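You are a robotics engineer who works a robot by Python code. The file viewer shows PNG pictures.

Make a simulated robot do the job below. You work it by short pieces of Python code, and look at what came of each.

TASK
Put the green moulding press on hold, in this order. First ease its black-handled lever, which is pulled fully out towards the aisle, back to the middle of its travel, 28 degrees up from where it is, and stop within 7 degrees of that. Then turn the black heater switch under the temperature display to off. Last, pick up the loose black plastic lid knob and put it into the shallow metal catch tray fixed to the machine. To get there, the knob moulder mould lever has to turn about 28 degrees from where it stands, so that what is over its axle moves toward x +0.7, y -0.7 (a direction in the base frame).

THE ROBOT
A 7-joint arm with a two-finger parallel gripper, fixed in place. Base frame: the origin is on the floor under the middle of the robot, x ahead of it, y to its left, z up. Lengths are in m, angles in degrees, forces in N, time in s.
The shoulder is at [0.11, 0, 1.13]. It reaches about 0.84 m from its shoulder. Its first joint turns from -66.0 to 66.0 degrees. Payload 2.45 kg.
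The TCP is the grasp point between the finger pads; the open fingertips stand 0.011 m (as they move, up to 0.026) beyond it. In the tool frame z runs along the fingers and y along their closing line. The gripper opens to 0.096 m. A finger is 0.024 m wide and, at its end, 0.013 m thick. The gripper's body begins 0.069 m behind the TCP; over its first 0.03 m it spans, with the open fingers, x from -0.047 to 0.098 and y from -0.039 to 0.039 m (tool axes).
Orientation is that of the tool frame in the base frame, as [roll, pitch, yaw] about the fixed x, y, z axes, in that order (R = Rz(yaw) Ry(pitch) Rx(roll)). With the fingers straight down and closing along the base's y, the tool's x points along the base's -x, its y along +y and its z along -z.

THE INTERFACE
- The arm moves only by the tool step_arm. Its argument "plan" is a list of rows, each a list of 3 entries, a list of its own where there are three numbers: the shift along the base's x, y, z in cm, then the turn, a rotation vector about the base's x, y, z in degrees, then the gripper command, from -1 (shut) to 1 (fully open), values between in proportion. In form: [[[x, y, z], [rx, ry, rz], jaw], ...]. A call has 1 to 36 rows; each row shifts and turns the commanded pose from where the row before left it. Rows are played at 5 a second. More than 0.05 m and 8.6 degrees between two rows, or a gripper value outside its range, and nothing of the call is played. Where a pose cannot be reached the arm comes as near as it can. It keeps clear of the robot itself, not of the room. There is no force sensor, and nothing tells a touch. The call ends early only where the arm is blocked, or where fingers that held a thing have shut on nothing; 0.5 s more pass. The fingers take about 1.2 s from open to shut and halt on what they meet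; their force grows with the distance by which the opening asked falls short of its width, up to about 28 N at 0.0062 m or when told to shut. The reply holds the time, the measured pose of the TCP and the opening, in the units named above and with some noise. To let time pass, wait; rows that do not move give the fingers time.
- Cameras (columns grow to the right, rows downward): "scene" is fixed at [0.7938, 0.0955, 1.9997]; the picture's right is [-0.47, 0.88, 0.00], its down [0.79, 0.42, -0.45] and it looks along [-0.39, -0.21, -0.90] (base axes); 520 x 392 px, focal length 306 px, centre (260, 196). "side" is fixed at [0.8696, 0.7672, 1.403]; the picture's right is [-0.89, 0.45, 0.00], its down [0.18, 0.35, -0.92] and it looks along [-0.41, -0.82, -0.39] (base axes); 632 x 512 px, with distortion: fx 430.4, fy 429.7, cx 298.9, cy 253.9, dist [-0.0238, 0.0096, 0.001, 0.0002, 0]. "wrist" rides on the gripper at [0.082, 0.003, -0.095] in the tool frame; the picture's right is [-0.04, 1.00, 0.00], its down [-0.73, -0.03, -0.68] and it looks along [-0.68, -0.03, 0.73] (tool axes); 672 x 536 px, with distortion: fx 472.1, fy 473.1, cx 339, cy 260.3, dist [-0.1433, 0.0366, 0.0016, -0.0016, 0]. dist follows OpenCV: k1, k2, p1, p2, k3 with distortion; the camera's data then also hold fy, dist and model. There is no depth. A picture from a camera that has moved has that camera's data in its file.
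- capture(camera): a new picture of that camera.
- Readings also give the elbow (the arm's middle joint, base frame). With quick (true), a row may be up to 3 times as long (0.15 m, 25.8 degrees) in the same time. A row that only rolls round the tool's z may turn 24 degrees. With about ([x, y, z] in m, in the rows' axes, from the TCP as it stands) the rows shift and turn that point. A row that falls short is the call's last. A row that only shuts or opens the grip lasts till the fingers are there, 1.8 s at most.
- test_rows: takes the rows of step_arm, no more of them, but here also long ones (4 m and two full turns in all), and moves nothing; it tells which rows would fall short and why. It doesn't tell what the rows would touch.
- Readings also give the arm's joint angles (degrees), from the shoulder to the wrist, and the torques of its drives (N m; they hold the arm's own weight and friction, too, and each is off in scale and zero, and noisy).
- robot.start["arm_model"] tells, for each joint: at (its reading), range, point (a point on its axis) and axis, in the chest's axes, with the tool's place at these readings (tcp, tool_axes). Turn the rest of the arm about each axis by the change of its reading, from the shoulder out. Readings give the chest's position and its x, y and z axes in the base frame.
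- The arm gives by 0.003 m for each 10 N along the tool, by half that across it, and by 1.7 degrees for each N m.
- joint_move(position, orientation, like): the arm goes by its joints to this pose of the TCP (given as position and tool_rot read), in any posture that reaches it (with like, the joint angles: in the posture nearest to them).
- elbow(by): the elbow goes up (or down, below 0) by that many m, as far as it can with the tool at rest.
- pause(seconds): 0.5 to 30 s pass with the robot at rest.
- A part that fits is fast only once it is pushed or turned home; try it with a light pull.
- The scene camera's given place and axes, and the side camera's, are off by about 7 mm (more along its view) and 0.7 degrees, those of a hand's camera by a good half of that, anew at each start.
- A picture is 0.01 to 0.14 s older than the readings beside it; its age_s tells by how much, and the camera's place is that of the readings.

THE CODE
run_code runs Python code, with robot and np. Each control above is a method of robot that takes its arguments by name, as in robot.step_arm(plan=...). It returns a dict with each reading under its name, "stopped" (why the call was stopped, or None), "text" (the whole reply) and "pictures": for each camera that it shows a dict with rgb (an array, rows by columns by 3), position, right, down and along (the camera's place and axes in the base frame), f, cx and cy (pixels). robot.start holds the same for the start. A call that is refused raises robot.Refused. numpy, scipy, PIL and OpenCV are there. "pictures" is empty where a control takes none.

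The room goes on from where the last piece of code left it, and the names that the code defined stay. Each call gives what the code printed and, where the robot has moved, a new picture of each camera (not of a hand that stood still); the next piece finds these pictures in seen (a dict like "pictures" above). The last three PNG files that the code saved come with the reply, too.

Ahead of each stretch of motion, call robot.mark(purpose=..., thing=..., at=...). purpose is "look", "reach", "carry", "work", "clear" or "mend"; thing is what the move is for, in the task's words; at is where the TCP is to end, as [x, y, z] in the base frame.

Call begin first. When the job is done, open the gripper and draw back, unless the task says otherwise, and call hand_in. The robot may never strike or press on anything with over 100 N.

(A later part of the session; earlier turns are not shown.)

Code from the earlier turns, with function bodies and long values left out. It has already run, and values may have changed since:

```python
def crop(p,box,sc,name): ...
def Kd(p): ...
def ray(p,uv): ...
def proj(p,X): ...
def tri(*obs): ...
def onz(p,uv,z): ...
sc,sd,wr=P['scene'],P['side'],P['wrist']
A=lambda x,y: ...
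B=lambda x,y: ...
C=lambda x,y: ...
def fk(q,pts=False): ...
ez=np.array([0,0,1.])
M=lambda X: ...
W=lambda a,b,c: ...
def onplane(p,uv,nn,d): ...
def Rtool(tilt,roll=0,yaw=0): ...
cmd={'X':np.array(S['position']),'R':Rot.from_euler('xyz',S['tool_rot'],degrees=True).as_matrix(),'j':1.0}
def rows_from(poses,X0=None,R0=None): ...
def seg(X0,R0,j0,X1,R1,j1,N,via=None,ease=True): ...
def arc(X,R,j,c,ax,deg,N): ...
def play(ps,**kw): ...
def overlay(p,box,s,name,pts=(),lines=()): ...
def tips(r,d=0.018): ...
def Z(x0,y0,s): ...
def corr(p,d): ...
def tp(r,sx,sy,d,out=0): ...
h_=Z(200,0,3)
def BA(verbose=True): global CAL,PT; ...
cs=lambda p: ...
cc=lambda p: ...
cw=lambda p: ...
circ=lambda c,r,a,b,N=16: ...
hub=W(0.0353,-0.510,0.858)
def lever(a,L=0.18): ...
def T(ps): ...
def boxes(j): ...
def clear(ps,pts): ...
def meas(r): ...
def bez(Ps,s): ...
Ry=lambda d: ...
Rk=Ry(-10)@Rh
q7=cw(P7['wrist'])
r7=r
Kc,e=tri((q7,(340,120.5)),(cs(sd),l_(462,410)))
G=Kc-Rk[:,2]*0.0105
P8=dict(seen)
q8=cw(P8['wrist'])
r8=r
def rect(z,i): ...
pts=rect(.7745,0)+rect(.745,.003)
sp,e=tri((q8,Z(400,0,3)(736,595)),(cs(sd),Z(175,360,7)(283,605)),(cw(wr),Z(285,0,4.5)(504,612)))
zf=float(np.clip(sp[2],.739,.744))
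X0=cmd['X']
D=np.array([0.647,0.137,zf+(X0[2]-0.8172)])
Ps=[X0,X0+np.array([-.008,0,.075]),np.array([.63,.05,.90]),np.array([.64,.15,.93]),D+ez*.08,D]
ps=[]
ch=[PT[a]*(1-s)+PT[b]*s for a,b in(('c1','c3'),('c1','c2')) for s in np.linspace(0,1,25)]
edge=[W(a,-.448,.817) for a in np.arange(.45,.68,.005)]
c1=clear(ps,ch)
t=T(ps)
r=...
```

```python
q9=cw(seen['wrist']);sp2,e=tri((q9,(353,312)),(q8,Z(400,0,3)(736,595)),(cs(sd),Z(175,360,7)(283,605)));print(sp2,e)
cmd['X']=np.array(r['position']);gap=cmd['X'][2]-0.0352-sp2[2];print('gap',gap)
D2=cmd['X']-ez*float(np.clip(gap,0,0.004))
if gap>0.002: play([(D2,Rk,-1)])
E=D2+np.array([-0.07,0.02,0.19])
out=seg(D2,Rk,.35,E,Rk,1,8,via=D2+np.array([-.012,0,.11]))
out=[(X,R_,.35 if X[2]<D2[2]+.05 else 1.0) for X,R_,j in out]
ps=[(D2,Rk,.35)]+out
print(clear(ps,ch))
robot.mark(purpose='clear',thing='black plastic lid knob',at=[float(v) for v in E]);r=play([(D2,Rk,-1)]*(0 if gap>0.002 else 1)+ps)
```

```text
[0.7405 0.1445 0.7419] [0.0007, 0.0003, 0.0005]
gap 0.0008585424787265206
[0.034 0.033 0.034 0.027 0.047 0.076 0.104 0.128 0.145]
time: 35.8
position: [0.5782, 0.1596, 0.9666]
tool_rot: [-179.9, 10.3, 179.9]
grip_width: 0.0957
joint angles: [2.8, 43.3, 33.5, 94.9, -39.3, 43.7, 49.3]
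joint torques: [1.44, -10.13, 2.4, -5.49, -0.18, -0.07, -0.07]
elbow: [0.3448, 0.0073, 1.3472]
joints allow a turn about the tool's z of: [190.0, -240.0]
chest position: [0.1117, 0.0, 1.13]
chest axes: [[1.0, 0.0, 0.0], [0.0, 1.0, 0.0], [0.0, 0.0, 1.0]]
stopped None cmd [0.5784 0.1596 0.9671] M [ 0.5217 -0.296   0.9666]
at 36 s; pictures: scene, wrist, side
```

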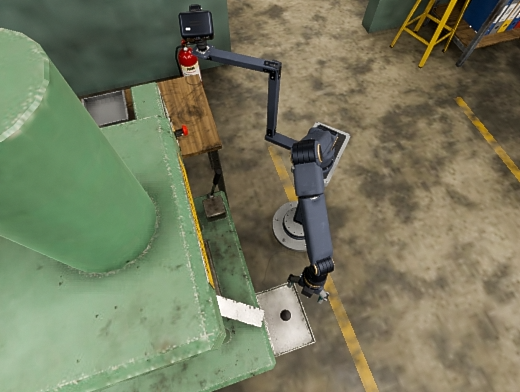

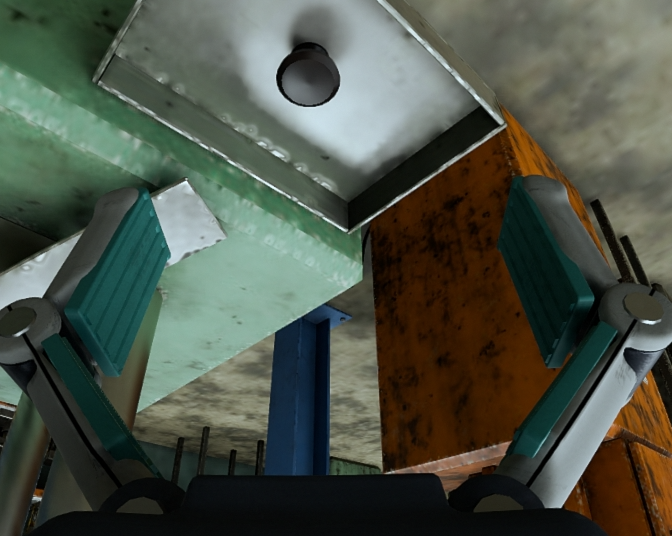

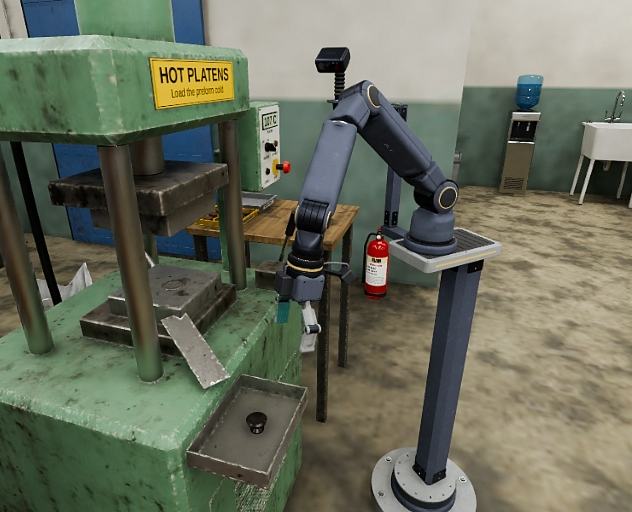

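```python
overlay(cs(seen['side']),(245,100,335,300),5.5,'a.png',[hub],[(hub,lever(a)) for a in(21,35)])
overlay(cc(seen['scene']),(190,160,255,225),13,'b.png',[hub],[(hub,lever(a)) for a in(21,35)])
```

```text
at 36 s; pictures: a.png, b.png
```

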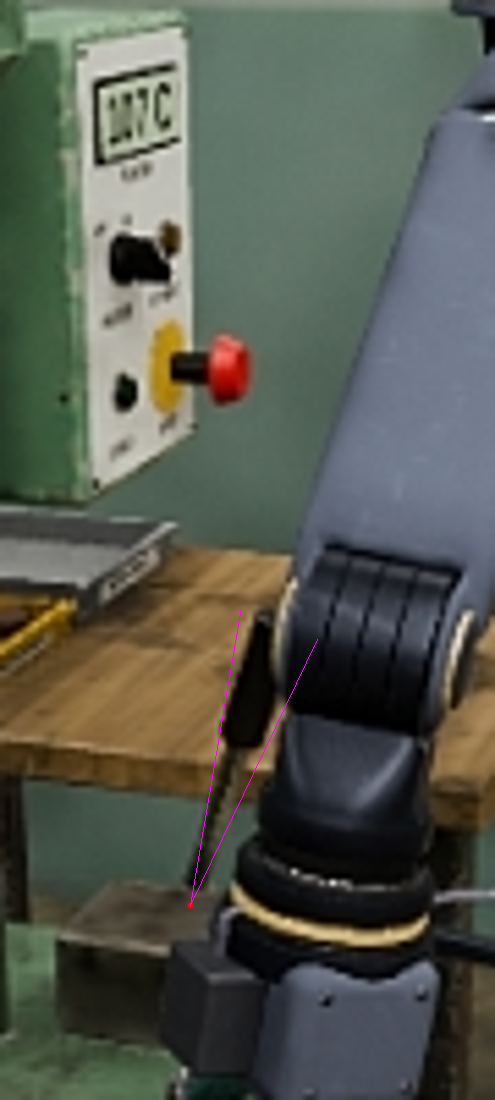

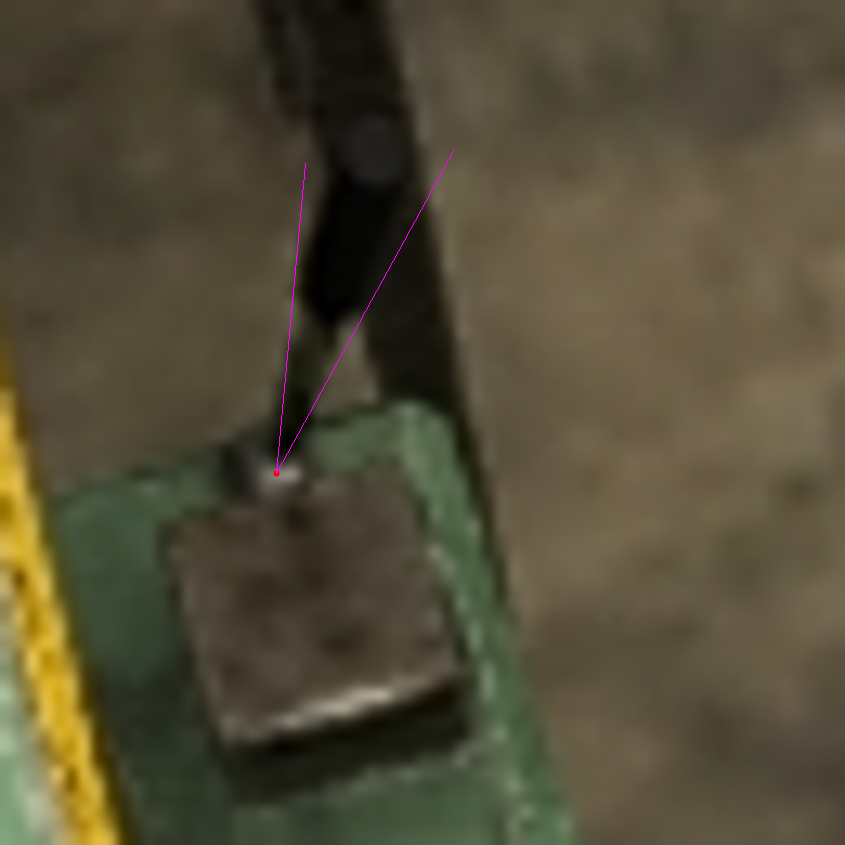

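Request:
hand_in()

```text
Handed in.
```

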